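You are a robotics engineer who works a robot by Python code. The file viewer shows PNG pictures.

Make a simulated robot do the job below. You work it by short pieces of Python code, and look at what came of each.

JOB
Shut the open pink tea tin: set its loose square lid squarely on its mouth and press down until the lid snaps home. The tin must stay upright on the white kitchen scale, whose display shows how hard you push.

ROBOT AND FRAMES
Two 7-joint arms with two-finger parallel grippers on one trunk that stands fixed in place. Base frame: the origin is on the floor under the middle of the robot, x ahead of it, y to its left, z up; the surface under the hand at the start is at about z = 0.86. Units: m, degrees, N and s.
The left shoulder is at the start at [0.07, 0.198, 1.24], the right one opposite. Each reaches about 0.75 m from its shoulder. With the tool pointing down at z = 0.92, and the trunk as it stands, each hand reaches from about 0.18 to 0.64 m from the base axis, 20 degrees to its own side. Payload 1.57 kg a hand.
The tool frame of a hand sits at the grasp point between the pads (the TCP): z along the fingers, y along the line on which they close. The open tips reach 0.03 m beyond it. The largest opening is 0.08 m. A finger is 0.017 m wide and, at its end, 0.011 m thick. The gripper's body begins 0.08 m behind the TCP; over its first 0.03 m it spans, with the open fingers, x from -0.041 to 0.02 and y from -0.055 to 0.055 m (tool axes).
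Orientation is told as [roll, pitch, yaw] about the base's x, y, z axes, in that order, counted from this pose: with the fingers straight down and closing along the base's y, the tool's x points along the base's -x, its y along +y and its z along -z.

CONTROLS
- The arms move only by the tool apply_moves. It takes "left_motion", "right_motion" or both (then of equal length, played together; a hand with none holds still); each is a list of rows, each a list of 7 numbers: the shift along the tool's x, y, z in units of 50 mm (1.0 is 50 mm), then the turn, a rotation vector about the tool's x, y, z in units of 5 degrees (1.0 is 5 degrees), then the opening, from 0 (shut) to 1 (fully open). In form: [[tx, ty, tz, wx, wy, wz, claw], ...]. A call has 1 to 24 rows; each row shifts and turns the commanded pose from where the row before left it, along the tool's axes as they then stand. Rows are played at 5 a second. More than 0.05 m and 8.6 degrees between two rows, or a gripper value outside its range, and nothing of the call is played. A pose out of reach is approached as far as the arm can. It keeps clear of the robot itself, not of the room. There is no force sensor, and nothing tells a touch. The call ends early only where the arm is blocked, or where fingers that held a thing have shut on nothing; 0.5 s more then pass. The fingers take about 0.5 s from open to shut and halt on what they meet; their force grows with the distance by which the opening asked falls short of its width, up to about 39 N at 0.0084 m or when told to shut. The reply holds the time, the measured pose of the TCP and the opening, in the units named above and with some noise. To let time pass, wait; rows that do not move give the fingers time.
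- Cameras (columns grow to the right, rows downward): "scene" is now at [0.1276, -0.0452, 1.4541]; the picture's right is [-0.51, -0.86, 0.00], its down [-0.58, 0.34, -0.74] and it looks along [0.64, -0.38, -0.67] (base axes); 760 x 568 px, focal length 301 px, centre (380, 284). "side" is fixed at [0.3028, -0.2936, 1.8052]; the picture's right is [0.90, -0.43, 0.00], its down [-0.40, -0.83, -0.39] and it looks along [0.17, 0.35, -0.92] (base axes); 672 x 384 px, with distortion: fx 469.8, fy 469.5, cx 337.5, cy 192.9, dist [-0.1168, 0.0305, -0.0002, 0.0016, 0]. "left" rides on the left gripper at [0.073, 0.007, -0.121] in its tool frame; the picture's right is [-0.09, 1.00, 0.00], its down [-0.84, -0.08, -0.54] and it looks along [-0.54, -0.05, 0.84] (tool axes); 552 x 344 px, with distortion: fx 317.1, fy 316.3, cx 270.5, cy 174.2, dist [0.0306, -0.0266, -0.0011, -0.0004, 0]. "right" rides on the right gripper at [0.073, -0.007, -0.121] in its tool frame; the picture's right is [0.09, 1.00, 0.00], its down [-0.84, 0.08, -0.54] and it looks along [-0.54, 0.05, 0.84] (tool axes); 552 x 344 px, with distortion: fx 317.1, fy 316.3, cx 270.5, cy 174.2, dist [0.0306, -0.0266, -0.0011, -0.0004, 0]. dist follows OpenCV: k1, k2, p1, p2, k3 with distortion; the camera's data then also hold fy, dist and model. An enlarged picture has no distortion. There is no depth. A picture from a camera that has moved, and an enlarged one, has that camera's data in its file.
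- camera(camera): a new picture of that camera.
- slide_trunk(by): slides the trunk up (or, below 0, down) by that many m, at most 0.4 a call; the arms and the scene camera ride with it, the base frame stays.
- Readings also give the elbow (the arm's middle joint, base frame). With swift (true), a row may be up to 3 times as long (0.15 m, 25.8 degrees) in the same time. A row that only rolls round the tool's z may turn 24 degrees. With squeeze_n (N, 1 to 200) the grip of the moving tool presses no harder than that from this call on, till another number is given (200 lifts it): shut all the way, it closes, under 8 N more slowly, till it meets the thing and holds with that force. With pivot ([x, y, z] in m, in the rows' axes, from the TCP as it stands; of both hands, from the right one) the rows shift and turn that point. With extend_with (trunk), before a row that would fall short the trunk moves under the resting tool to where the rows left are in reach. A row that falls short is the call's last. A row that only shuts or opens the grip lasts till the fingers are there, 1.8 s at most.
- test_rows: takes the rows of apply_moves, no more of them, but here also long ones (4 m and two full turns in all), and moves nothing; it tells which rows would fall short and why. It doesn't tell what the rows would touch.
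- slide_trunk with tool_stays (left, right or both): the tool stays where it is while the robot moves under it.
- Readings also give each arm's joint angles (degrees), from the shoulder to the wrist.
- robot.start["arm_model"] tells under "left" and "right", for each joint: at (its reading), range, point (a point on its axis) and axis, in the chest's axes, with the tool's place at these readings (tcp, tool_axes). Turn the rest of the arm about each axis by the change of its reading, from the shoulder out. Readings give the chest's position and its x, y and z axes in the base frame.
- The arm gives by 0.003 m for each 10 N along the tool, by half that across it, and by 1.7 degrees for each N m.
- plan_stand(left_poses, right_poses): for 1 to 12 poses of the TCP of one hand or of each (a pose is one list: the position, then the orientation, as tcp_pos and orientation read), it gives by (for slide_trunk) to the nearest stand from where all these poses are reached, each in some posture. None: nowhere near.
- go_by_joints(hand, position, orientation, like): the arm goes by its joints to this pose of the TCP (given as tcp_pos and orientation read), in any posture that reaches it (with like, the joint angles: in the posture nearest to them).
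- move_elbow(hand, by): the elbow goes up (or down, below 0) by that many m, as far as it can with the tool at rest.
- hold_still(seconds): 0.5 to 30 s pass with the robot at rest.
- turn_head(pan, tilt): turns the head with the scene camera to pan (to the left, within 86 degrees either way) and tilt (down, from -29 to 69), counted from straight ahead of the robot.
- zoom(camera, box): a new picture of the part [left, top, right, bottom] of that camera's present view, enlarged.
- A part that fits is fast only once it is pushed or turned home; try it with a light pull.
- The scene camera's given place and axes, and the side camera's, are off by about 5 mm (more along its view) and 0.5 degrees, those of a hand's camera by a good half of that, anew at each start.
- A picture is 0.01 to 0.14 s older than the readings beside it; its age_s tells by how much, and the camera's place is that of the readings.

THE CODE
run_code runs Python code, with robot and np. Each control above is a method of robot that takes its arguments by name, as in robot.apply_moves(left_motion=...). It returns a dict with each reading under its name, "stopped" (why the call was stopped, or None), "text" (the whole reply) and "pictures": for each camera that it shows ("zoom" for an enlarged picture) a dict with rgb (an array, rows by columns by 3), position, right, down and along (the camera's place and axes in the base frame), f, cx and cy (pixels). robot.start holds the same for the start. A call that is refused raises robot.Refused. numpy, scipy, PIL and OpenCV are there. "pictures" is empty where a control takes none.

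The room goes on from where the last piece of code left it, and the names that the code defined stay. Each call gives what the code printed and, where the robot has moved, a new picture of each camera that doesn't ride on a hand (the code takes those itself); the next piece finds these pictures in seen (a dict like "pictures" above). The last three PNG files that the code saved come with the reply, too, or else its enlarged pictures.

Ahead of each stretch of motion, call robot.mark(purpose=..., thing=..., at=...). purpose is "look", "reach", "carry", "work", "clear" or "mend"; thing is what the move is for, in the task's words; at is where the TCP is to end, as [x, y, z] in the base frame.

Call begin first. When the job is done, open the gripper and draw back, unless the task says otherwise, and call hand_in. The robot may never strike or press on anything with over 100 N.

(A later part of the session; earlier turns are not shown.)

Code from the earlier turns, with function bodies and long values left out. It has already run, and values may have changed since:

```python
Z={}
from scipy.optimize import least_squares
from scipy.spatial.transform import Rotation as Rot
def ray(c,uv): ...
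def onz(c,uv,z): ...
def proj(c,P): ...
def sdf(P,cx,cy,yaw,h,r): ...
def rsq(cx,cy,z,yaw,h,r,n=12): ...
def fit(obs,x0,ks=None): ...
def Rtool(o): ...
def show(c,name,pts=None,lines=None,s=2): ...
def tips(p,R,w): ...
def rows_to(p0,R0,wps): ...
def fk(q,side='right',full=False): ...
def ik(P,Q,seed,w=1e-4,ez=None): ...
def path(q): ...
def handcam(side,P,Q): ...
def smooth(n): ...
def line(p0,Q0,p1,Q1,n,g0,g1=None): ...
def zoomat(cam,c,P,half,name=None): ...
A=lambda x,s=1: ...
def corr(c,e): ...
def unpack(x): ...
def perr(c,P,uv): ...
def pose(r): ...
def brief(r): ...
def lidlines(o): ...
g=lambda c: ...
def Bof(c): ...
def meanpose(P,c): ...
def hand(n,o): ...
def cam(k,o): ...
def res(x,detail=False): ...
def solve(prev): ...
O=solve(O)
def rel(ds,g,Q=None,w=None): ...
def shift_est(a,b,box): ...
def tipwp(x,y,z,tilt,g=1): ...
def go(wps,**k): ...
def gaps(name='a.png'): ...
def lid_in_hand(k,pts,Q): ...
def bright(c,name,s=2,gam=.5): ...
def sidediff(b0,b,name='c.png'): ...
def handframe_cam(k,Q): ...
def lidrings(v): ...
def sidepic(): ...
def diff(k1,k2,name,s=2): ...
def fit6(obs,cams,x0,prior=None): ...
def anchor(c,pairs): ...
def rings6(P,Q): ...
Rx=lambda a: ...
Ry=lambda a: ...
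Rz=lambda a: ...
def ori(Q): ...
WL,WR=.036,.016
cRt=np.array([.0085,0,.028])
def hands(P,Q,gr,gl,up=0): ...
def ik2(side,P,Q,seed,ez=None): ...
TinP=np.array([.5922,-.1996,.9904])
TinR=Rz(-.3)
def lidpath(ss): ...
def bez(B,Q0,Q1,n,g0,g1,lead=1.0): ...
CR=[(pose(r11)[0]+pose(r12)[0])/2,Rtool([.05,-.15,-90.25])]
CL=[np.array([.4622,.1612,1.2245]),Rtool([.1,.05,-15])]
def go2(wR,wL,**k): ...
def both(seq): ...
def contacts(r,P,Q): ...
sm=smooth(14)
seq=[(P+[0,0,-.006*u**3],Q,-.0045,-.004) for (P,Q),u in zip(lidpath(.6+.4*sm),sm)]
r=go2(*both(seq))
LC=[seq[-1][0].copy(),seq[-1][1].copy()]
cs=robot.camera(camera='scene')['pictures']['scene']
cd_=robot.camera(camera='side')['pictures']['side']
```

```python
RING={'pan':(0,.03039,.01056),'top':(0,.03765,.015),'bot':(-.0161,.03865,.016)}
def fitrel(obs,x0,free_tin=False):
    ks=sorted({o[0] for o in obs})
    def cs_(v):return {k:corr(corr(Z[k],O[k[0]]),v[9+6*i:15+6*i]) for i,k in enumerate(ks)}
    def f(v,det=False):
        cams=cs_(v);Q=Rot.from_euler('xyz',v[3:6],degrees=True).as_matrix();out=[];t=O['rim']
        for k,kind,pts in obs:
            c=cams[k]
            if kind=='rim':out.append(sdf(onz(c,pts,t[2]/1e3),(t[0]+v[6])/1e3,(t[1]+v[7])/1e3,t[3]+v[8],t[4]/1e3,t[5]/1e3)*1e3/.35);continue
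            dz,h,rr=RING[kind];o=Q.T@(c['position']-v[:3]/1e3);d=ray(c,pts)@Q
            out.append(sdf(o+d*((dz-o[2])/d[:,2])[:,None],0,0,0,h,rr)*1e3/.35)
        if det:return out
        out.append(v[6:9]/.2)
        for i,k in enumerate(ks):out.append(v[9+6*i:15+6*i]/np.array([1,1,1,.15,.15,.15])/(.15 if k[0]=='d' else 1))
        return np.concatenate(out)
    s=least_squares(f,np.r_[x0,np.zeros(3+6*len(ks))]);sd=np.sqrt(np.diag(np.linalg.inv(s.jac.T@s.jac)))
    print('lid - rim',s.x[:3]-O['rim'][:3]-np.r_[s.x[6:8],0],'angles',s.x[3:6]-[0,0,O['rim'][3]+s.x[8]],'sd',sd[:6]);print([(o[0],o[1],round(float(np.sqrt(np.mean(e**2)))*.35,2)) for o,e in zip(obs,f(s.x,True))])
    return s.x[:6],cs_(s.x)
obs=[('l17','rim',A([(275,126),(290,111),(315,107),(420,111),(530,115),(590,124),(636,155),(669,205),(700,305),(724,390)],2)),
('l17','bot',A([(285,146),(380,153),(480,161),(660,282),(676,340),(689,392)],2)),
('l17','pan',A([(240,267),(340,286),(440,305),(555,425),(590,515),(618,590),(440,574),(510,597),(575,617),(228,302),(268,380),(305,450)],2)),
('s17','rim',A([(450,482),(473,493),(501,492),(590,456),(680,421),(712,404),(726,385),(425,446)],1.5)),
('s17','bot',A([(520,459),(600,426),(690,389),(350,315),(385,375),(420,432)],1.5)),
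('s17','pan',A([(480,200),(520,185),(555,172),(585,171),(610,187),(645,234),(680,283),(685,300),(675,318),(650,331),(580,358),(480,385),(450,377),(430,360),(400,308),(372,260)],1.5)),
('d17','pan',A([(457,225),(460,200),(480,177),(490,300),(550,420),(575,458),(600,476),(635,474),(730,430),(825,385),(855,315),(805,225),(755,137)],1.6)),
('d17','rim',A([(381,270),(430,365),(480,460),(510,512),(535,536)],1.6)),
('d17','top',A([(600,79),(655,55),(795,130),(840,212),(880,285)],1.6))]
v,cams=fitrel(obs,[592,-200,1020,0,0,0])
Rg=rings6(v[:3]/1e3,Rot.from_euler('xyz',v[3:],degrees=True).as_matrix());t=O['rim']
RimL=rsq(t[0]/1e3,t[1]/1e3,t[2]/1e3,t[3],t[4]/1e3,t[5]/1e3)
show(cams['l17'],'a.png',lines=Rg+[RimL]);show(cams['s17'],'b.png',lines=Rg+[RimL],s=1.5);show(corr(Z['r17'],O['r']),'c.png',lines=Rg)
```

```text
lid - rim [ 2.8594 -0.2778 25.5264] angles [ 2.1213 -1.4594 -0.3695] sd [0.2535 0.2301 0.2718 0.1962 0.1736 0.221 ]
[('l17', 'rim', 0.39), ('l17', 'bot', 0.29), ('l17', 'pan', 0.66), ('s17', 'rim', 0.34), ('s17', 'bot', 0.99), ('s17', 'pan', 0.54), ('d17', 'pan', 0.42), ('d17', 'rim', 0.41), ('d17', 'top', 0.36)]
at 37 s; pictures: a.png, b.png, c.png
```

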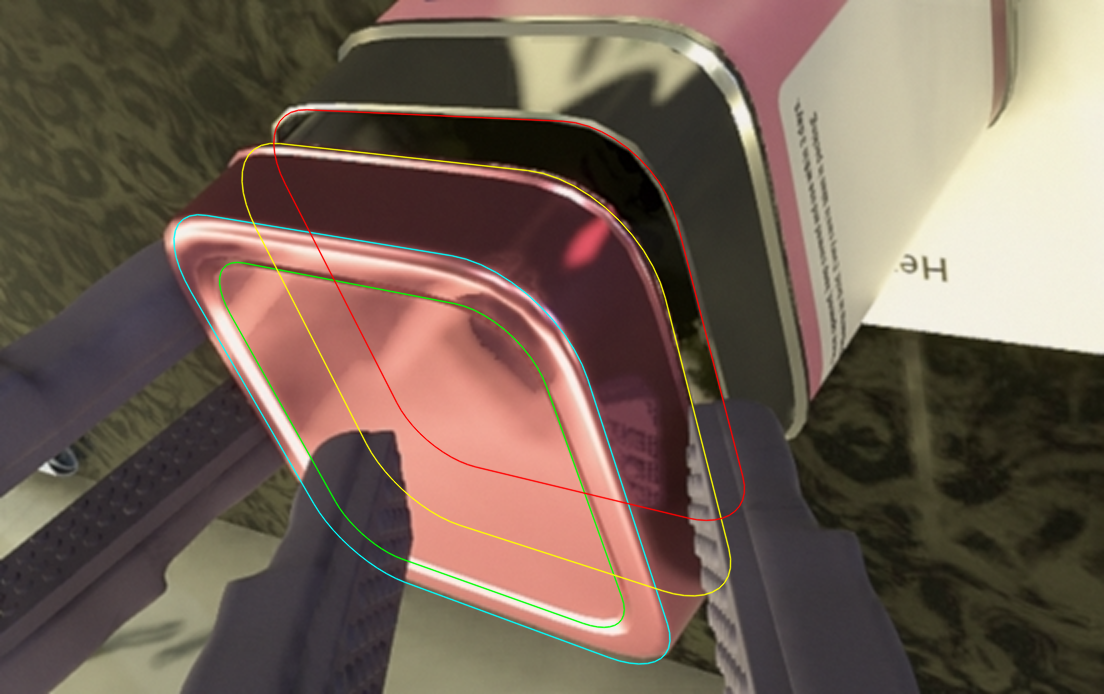

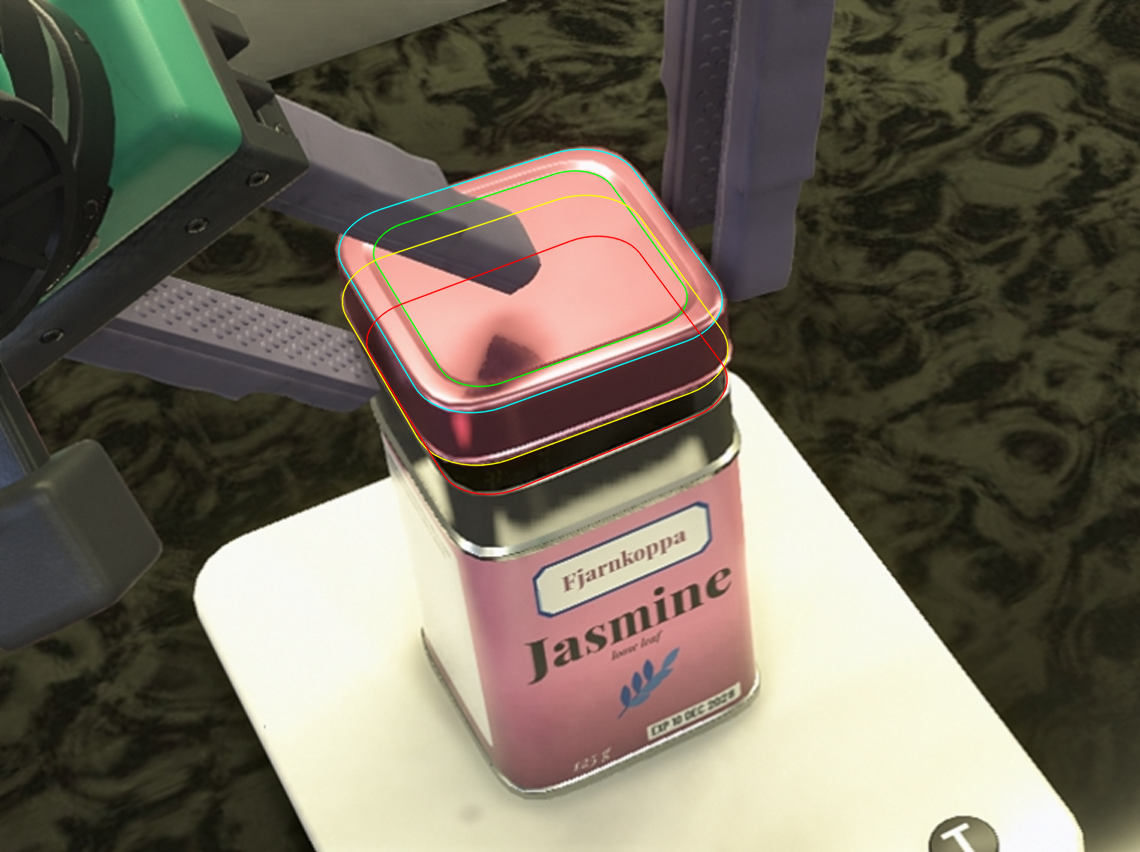

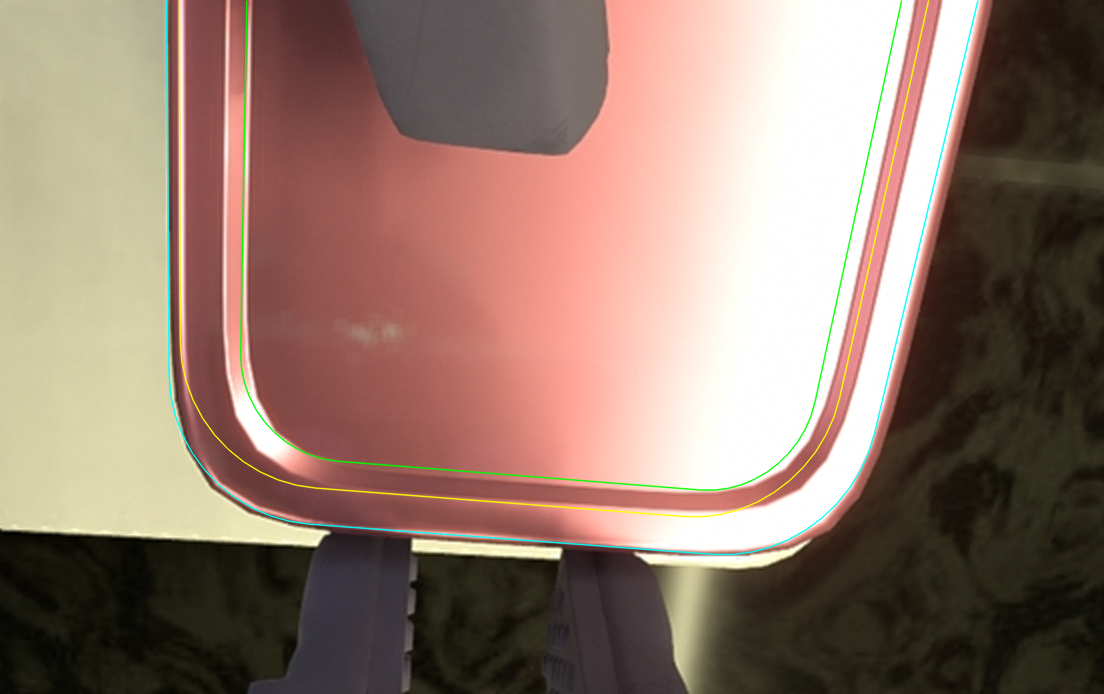

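```python
def lidmove(d,w,n,gr=-.0045,gl=-.004):
    P1=LC[0]+np.array(d)/1e3;Q1=Rot.from_rotvec(w,degrees=True).as_matrix()@LC[1]
    seq=[(P,Q,gr,gl) for P,Q,_ in line(LC[0],LC[1],P1,Q1,n,0)]
    r=go2(*both(seq));LC[:]=[P1,Q1];contacts(r,P1,Q1);return r
def looks(n):
    Z['r'+n]=robot.zoom(camera='right',box=[160,0,420,162])['pictures']['zoom']
    Z['l'+n]=robot.zoom(camera='left',box=[130,15,410,191])['pictures']['zoom'];bright(Z['l'+n],'a.png',gam=.8)
    Z['s'+n]=robot.zoom(camera='scene',box=[268,268,406,371])['pictures']['zoom'];show(Z['s'+n],'b.png',s=1.5)
    Z['d'+n]=robot.zoom(camera='side',box=[370,225,520,311])['pictures']['zoom'];bright(Z['d'+n],'c.png',1.6,.9)
r=lidmove([-2.8,0,-5.5],[-2,1.3,.3],4);looks('18')
```

```text
None 38.4 [0.0049, -0.0014, 1.2419]
right err mm [-0.2 -6.3 -2.3] deg [-0.19  0.11 -0.24] 0.0162 [82.9, 33.6, -71.0, 38.5, -101.1, 91.6, -86.4]
left err mm [ 1.3  2.8 -1.3] deg [0.77 0.1  0.26] 0.0374 [86.4, 4.8, -94.1, 68.7, 91.2, -42.6, 56.9]
contacts in lid frame [ -0.2 -42.5 -12.6] [  1.3  40.  -10.2] dist 82.5
at 38 s; pictures: scene, side, a.png, b.png, c.png
```

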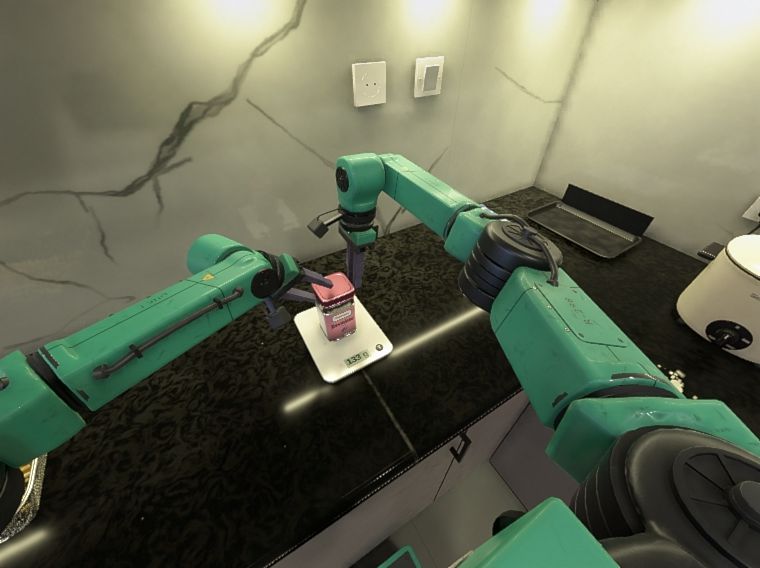

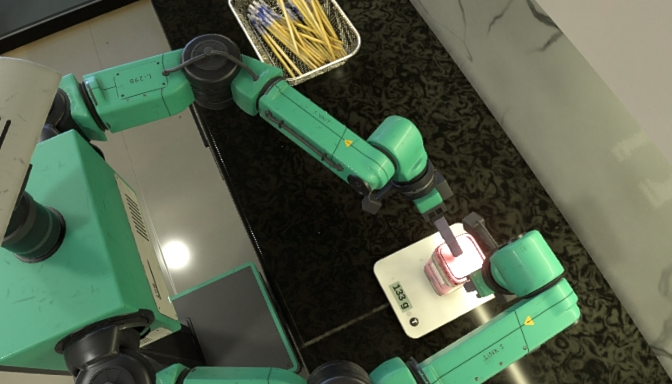

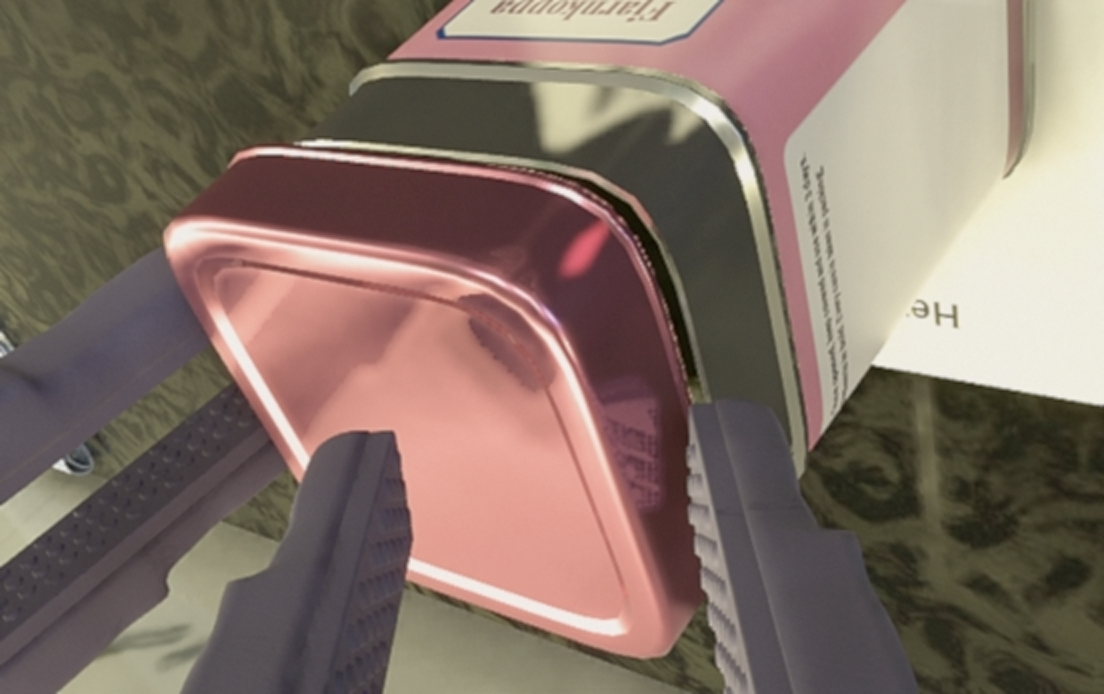

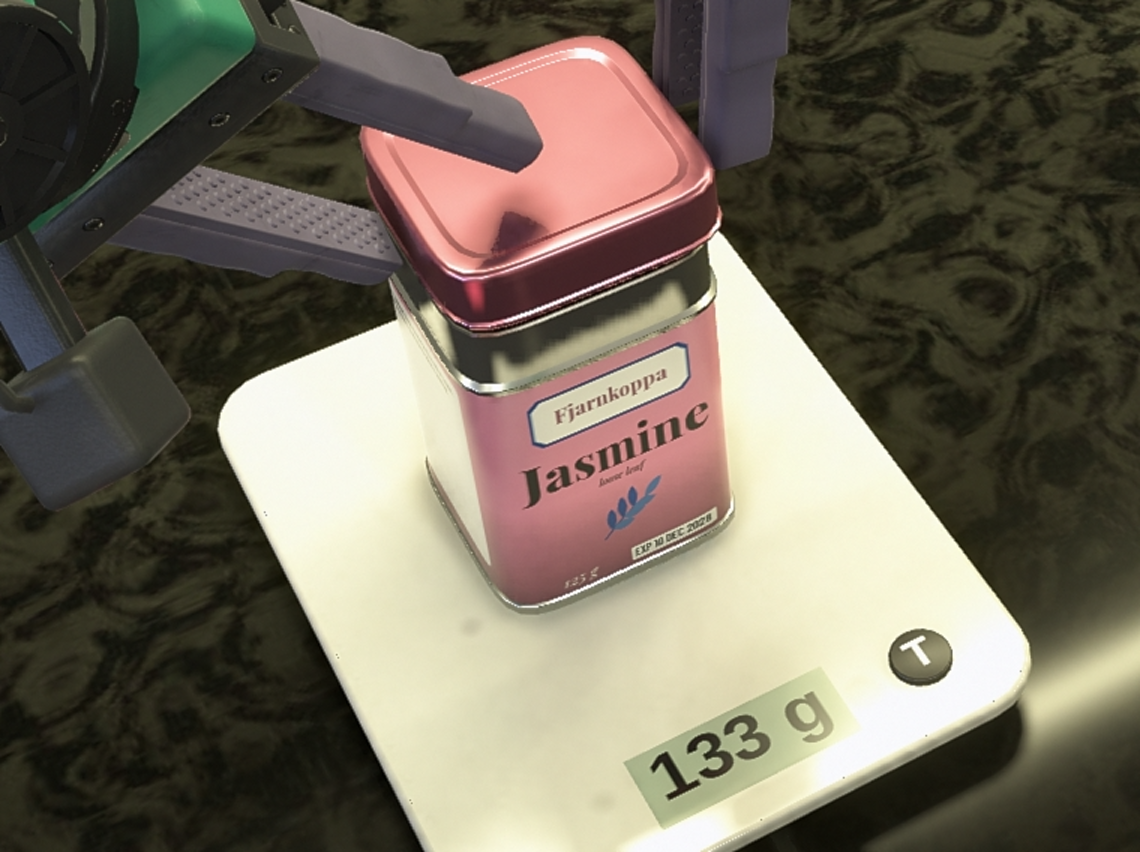

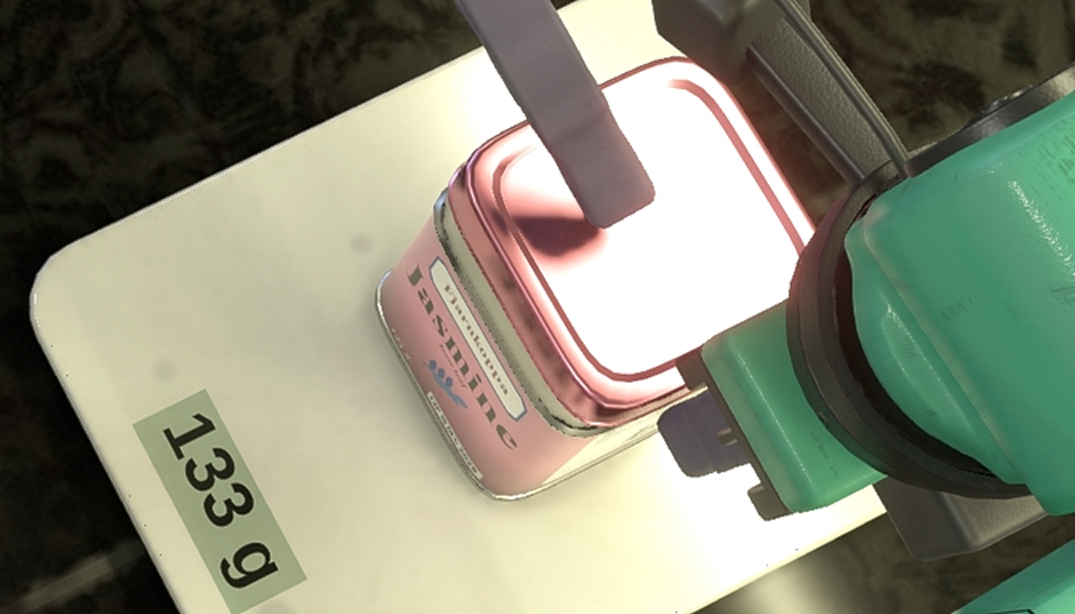

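```python
obs=[('l18','rim',A([(305,144),(330,143),(430,151),(540,161),(595,177),(641,209),(671,262),(690,335),(702,390)],2)),
('l18','bot',A([(285,147),(380,155),(480,164),(660,282),(676,340),(689,392)],2)),
('l18','pan',A([(240,268),(340,287),(440,306),(555,425),(590,515),(618,590),(440,574),(510,597),(575,617),(228,303),(268,381),(305,451)],2)),
('s18','rim',A([(446,316),(470,334),(500,335),(580,301),(665,268),(697,251),(420,283)],1.5)),
('s18','pan',A([(490,82),(525,70),(560,59),(590,57),(612,71),(645,115),(676,160),(682,178),(672,194),(650,206),(580,232),(485,258),(460,249),(443,232),(418,190),(395,150)],1.5)),
('s18','top',A([(480,68),(520,53),(555,41),(640,65),(670,105),(700,146)],1.5)),
('d18','pan',A([(501,188),(504,168),(518,153),(530,250),(575,335),(595,361),(613,373),(638,372),(675,355),(790,240),(755,175),(715,113),(698,93),(678,86)],1.6)),
('d18','top',A([(615,78),(655,61),(735,97),(775,163),(810,222)],1.6))]
v,cams=fitrel(obs,[592,-200,1012,0,0,0])
Rg=rings6(v[:3]/1e3,Rot.from_euler('xyz',v[3:],degrees=True).as_matrix())
show(cams['s18'],'b.png',lines=Rg+[RimL],s=1.5)
```

```text
lid - rim [-0.3923 -1.2861 21.2451] angles [-0.0774 -0.8835 -0.6131] sd [0.3118 0.2513 0.3347 0.2039 0.1715 0.2273]
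[('l18', 'rim', 0.51), ('l18', 'bot', 0.31), ('l18', 'pan', 0.83), ('s18', 'rim', 0.72), ('s18', 'pan', 0.76), ('s18', 'top', 0.24), ('d18', 'pan', 0.39), ('d18', 'top', 0.27)]
at 38 s; pictures: b.png
```

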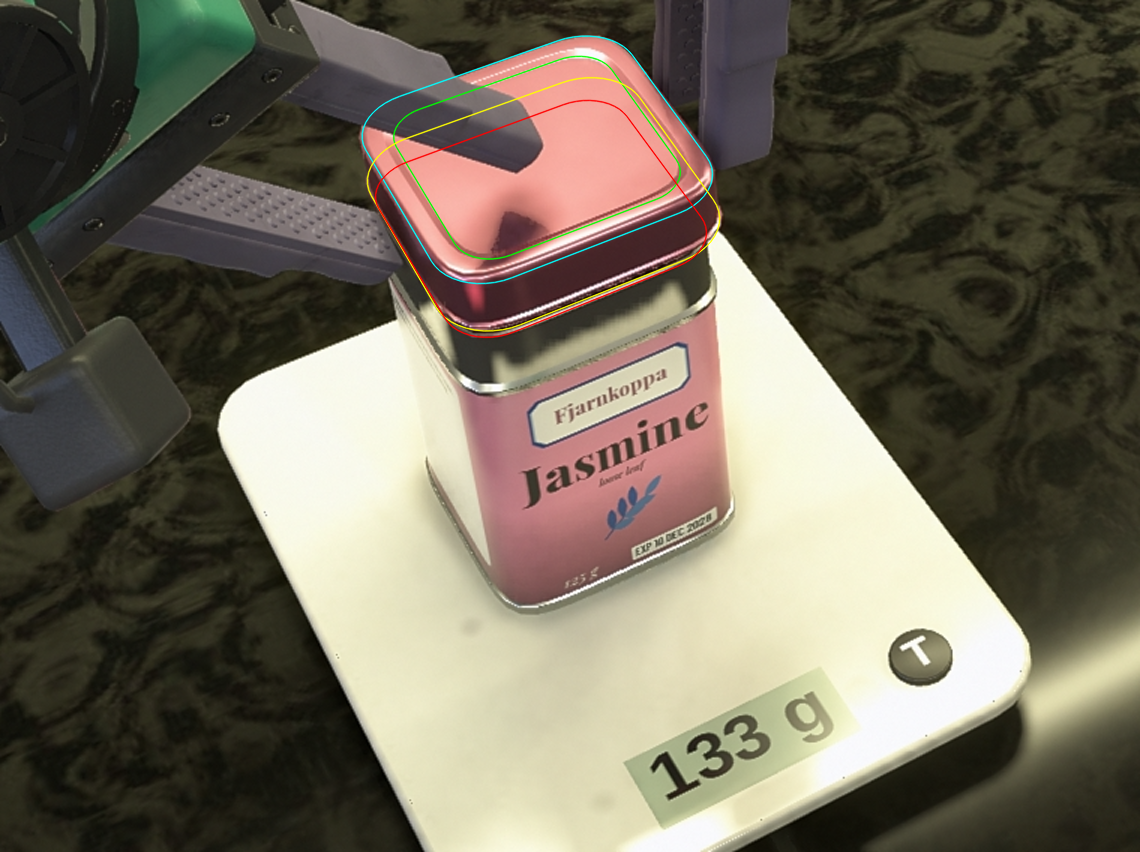

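```python
P0_,Q0_=LC;Q1_=Rot.from_rotvec([0,.6,.5],degrees=True).as_matrix()@Q0_
seq=[(P0_+np.array(d)/1e3,Q1_,-.0045,-.004) for d in[(.1,1.1,-1),(.1,1.4,-3),(.1,1.4,-5.5),(.1,1.4,-7.5)]]
r=go2(*both(seq));LC[:]=seq[-1][:2];contacts(r,*LC);looks('19')
```

```text
None 39.6 [0.005, -0.0011, 1.242]
right err mm [ 1.  -4.5 -2.5] deg [-0.2   0.01 -0.4 ] 0.0162 [82.5, 32.4, -71.2, 36.5, -101.1, 91.2, -87.6]
left err mm [ 1.7  3.4 -1.6] deg [0.57 0.   0.19] 0.0371 [85.5, 5.0, -94.2, 68.5, 90.9, -42.1, 56.9]
contacts in lid frame [  1.1 -40.7 -12.7] [  1.8  40.5 -10.4] dist 81.2
at 40 s; pictures: scene, side, a.png, b.png, c.png
```

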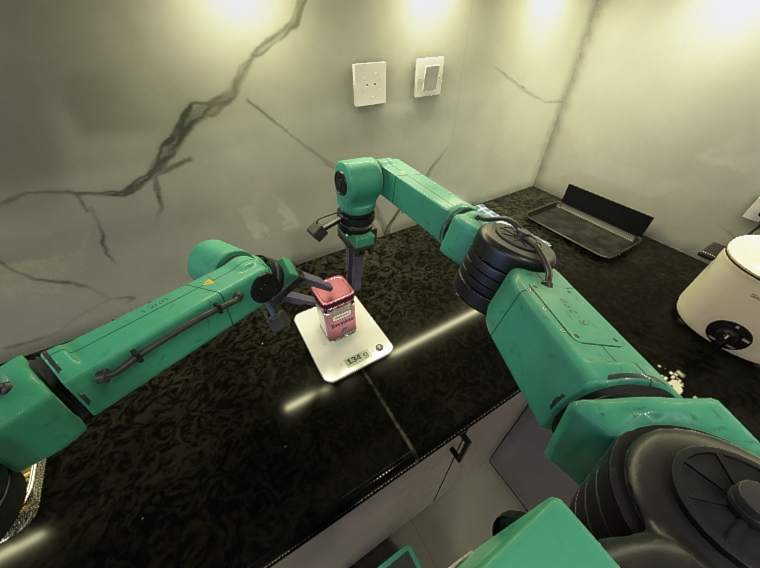

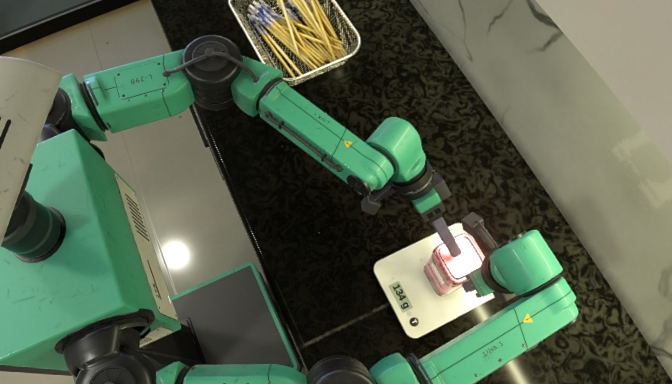

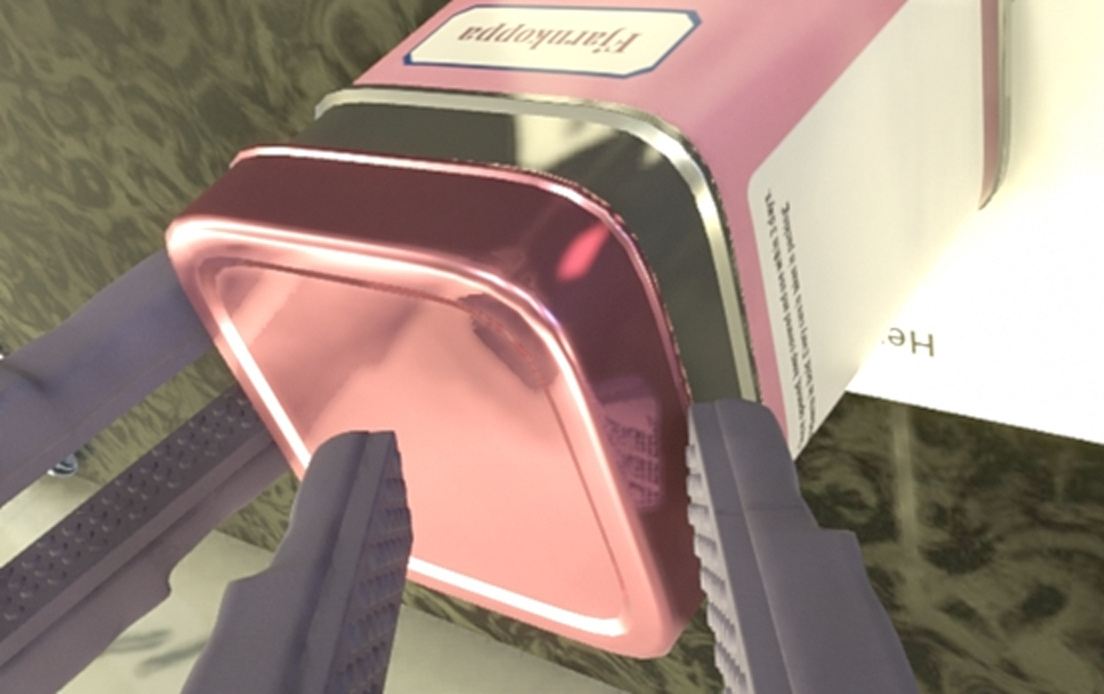

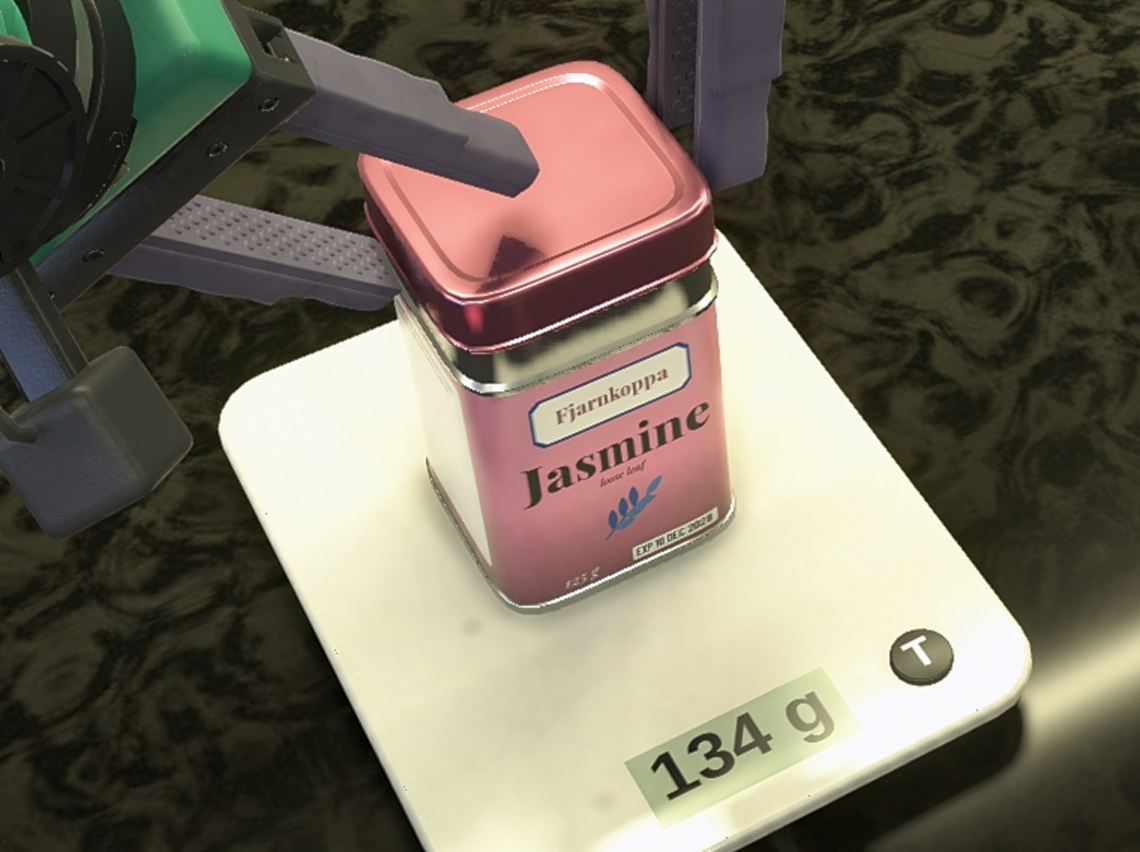

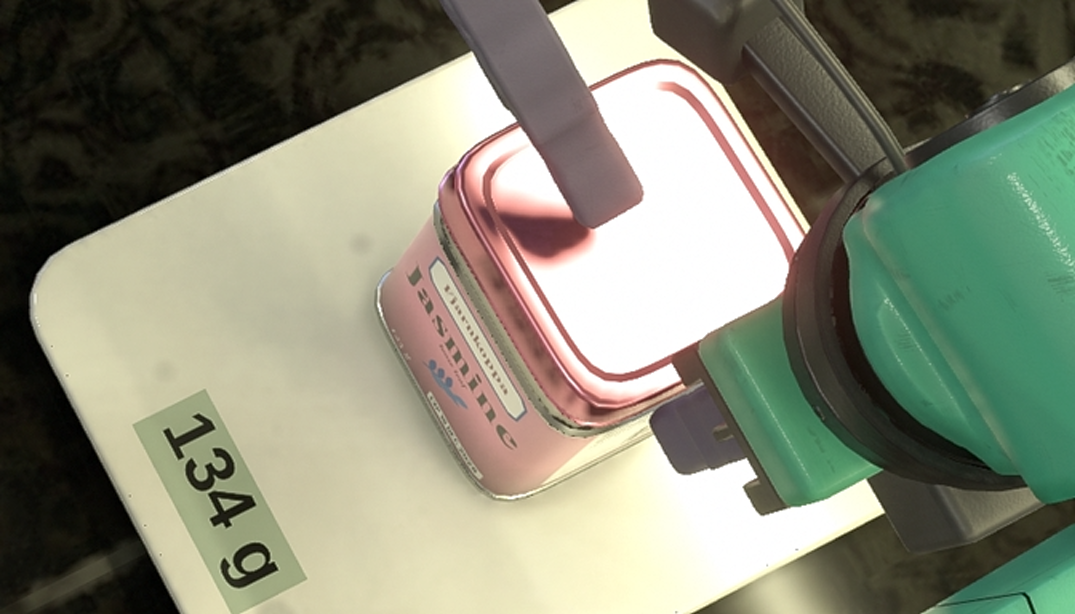

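```python
r=lidmove([0,-.5,-5],[0,0,0],3);looks('20')
```

```text
None 40.5 [0.0049, -0.0013, 1.242]
right err mm [ 0.2 -5.1 -1.9] deg [-0.5   0.01 -0.2 ] 0.0162 [81.9, 32.5, -71.3, 36.7, -101.2, 90.6, -87.7]
left err mm [-0.2  2.4 -1.5] deg [0.57 0.1  0.19] 0.037 [84.9, 4.5, -94.2, 67.7, 90.9, -42.0, 56.5]
contacts in lid frame [  0.2 -41.4 -12.2] [ -0.2  39.5 -10.4] dist 80.9
at 41 s; pictures: scene, side, a.png, b.png, c.png
```

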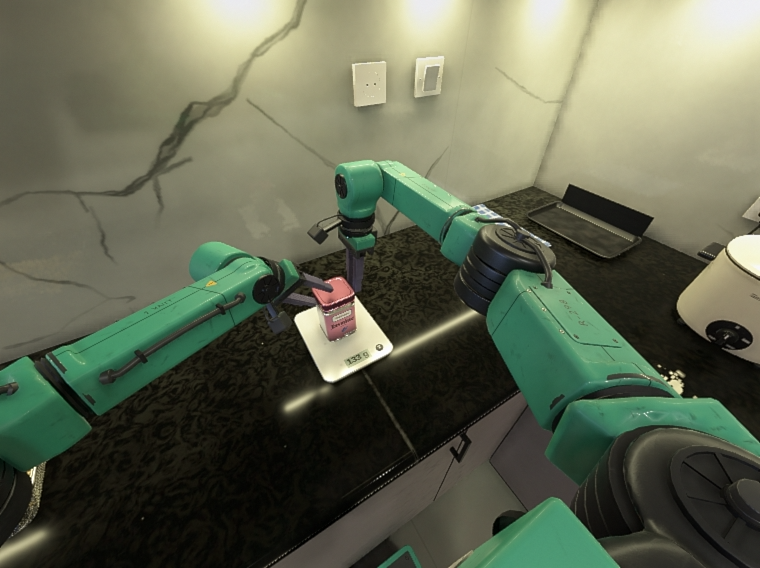

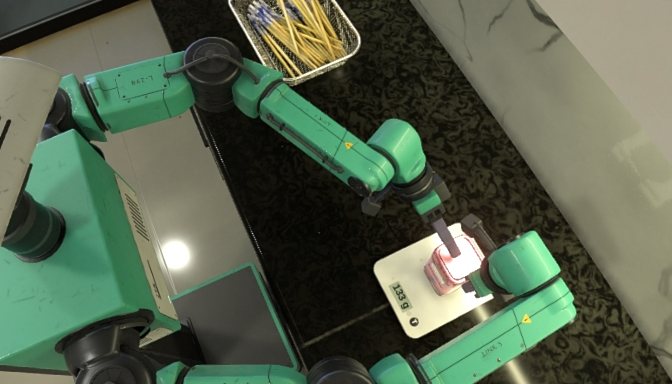

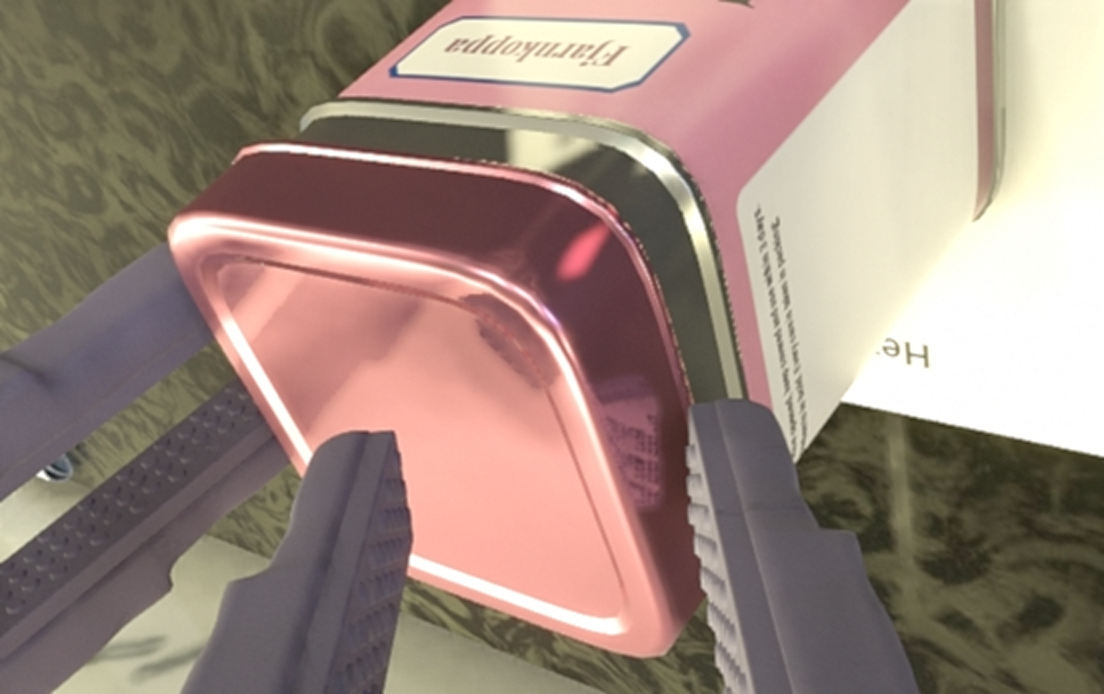

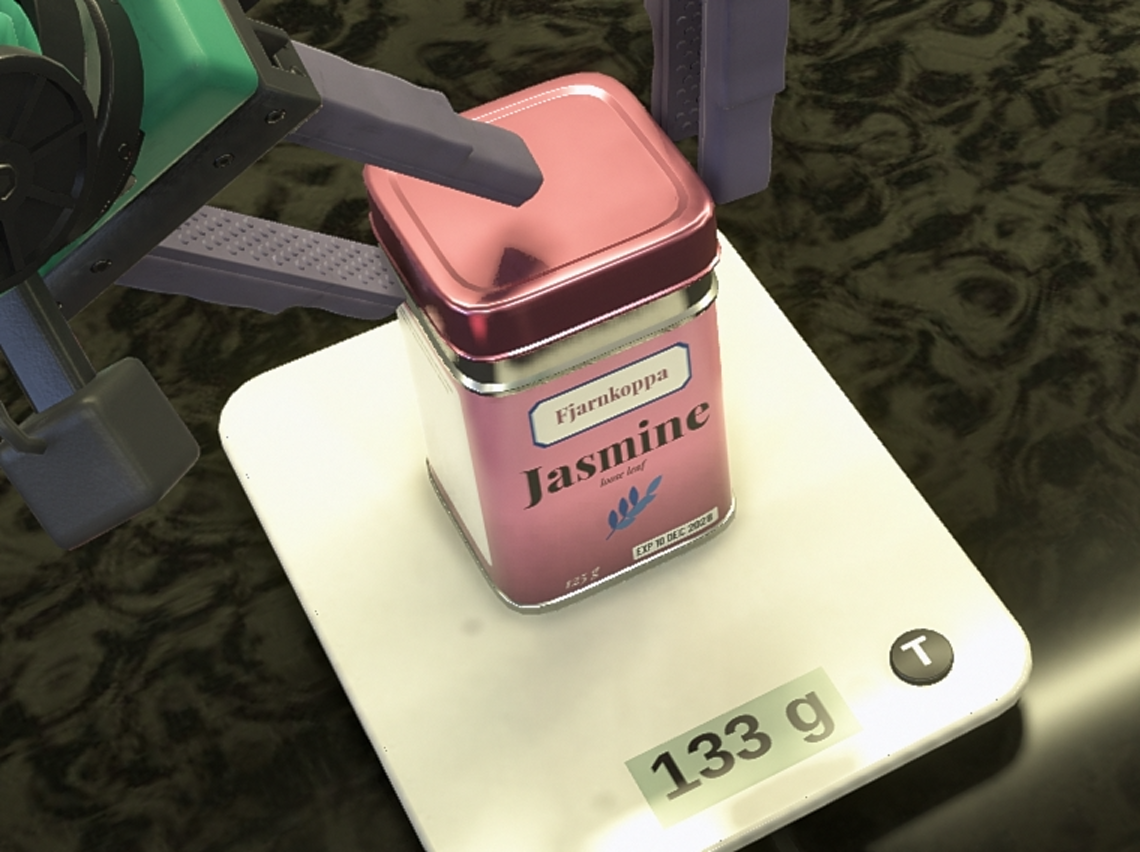

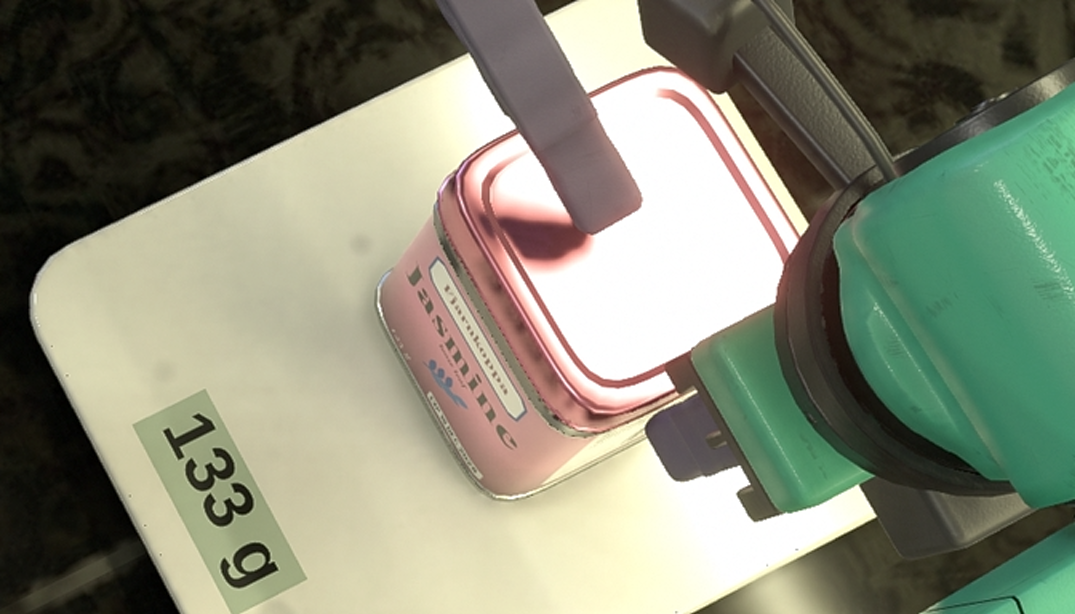

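```python
r=lidmove([-.3,.2,-4.5],[0,0,0],3);looks('21')
```

```text
None 41.4 [0.0049, -0.0012, 1.242]
right err mm [ 0.9 -4.5 -2.3] deg [-0.6  0.  -0.2] 0.0162 [81.4, 32.6, -71.4, 37.0, -101.2, 90.1, -87.5]
left err mm [ 1.2  3.1 -0.2] deg [0.76 0.11 0.25] 0.0371 [84.4, 4.5, -94.4, 67.7, 90.5, -41.6, 56.5]
contacts in lid frame [  0.9 -40.9 -12.6] [ 1.2 40.2 -9.1] dist 81.2
at 42 s; pictures: scene, side, a.png, b.png, c.png
```

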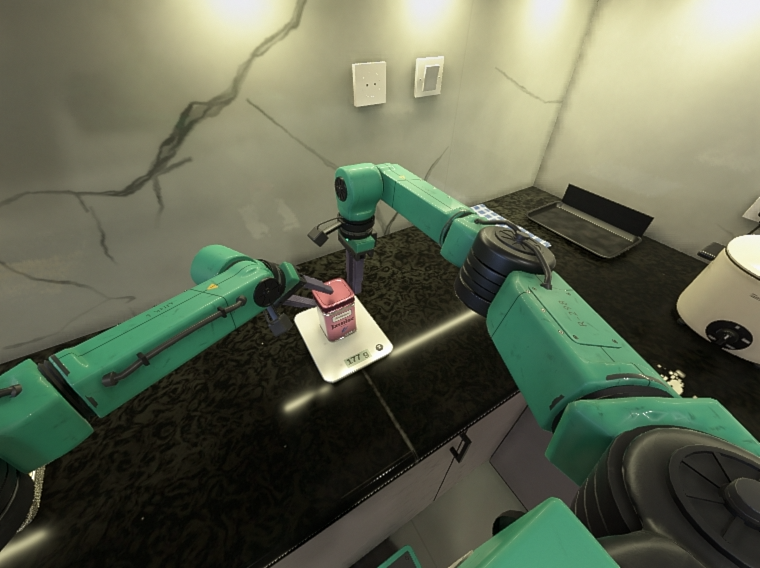

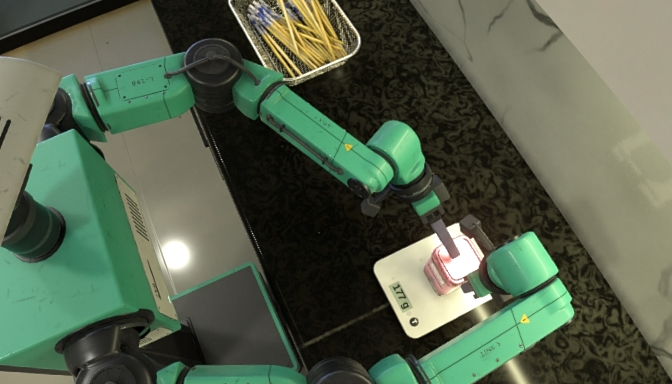

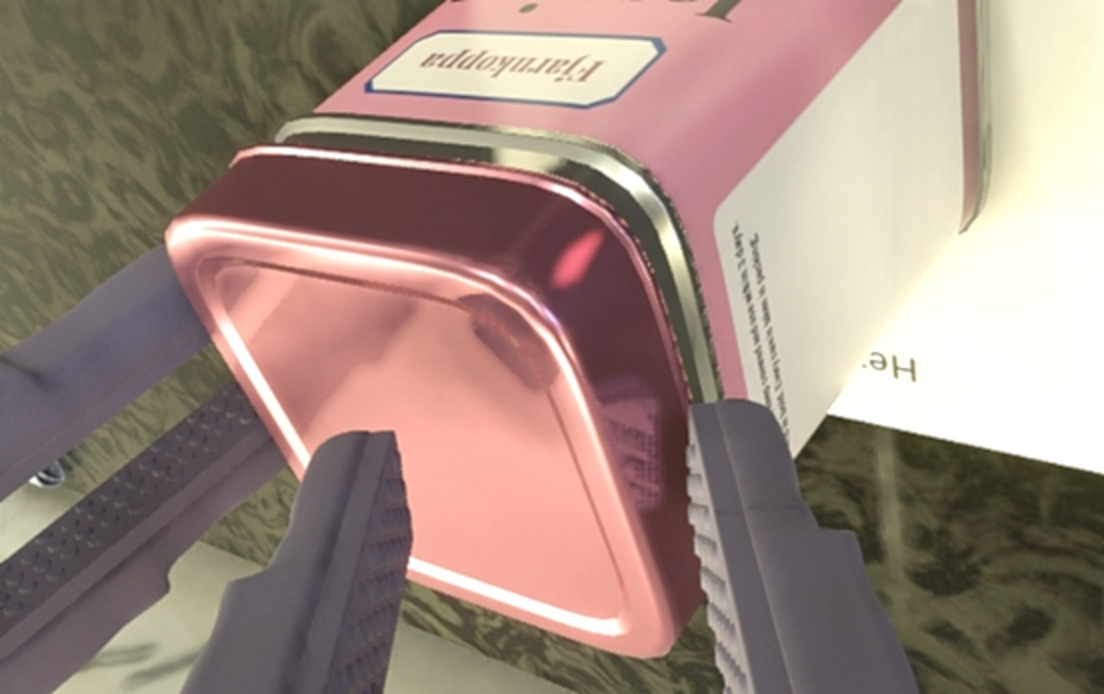

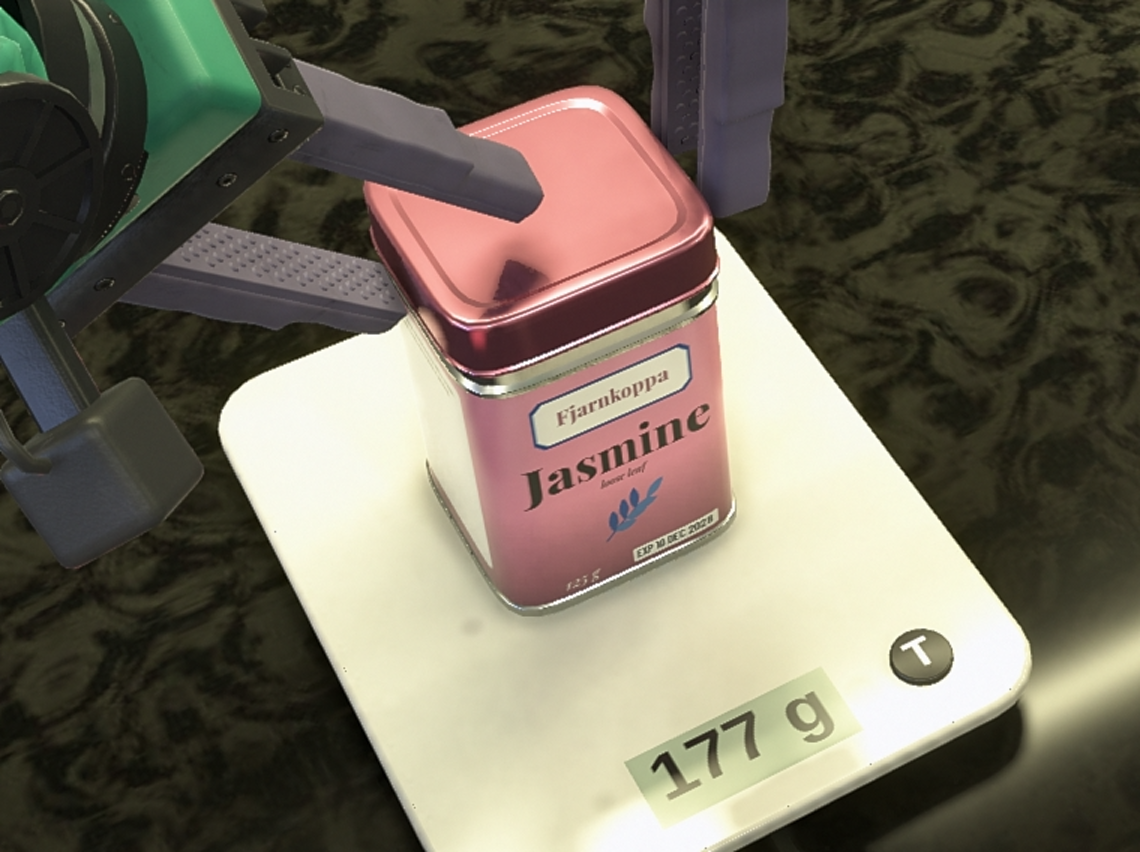

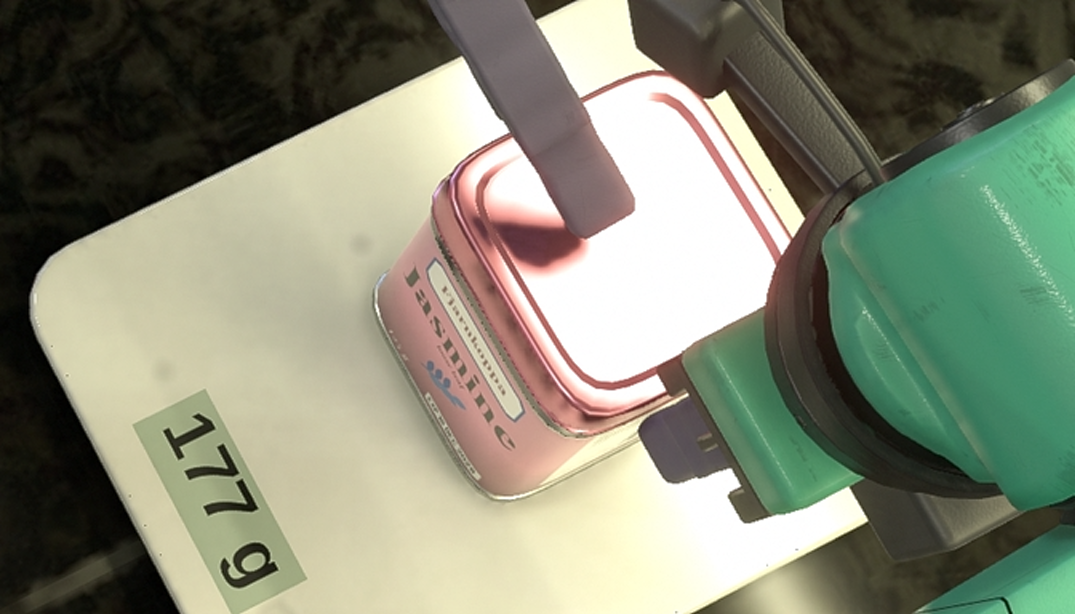

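```python
(r_a,Qa),(l_a,Qla)=hands(*LC,-.001,-.002);(r_b,Qb),(l_b,Qlb)=hands(*LC,.003,.002)
pR=Rtool([0,0,-90]);top0=1.0228  # expected TCP height at first touch
hov=np.array([.5912,-.1996,top0+.007])
wR=[(r_a+[0,0,-.0007],Qa,WR/.08),(r_b+[0,0,-.001],Qb,WR/.08)]+bez([r_b,r_b+[0,-.005,.036],hov+[0,-.03,.012],hov],Qb,pR,9,WR/.08,WR/.08)
Lpark=l_b+[-.005,.07,.012]
wL=[(l_a+[0,0,-.0005],Qla,WL/.08),(l_b+[0,0,-.001],Qlb,WL/.08)]+line(l_b,Qlb,Lpark,Qlb,9,WL/.08)
print(np.array([(w[0]+w[1]@cRt-[.5917,-.1996,.9955])*1e3 for w in wR]))
t=robot.test_rows(right_motion=rows_to(*CR,wR+[(hov+[0,0,-.03],pR,WR/.08)]),left_motion=rows_to(*CL,wL+wL[-1:]))['text'];print(t)
if t.startswith('every'):
    robot.mark(purpose='reach',thing='centre of the square lid',at=[.5912,-.1996,top0])
    r=go2(wR,wL);r22=r
    def looks(n):
        cl=robot.camera(camera='left')['pictures']['left'];bright(zoomat('left',cl,[.585,-.195,.975],100,'l'+n),'a.png',gam=.8)
        Z['s'+n]=robot.zoom(camera='scene',box=[268,268,406,371])['pictures']['zoom'];show(Z['s'+n],'b.png',s=1.5)
        Z['d'+n]=robot.zoom(camera='side',box=[370,225,520,311])['pictures']['zoom']
        Z['r'+n]=robot.zoom(camera='right',box=[130,40,420,220])['pictures']['zoom'];show(Z['r'+n],'c.png')
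    looks('22')
```

```text
[[ -2.451  -38.926   -6.2027]
 [ -2.4131 -42.9234  -6.3631]
 [ -2.4325 -43.4015  -1.8587]
 [ -2.3984 -43.5665   5.9701]
 [ -2.1693 -41.1783  13.6348]
 [ -1.7205 -34.8942  17.9222]
 [ -1.1777 -25.0403  17.9638]
 [ -0.732  -13.3973  14.9097]
 [ -0.5079  -2.4285  10.8194]
 [ -0.4785   5.5029   7.5564]
 [ -0.5      8.5      6.3   ]]
every row is in reach
None 44.7 [0.0054, 0.0001, 1.2403]
right err mm [ 1.  -0.1 -1.1] deg [ 0.4  0.2 -0.2] 0.0162 [85.2, 23.4, -74.0, 32.9, -103.8, 93.7, -81.5]
left err mm [-0.8  1.4 -0.1] deg [ 0.    0.19 -0.1 ] 0.0363 [86.7, 21.3, -94.5, 84.2, 92.1, -41.7, 55.5]
at 45 s; pictures: scene, side, a.png, b.png, c.png
```

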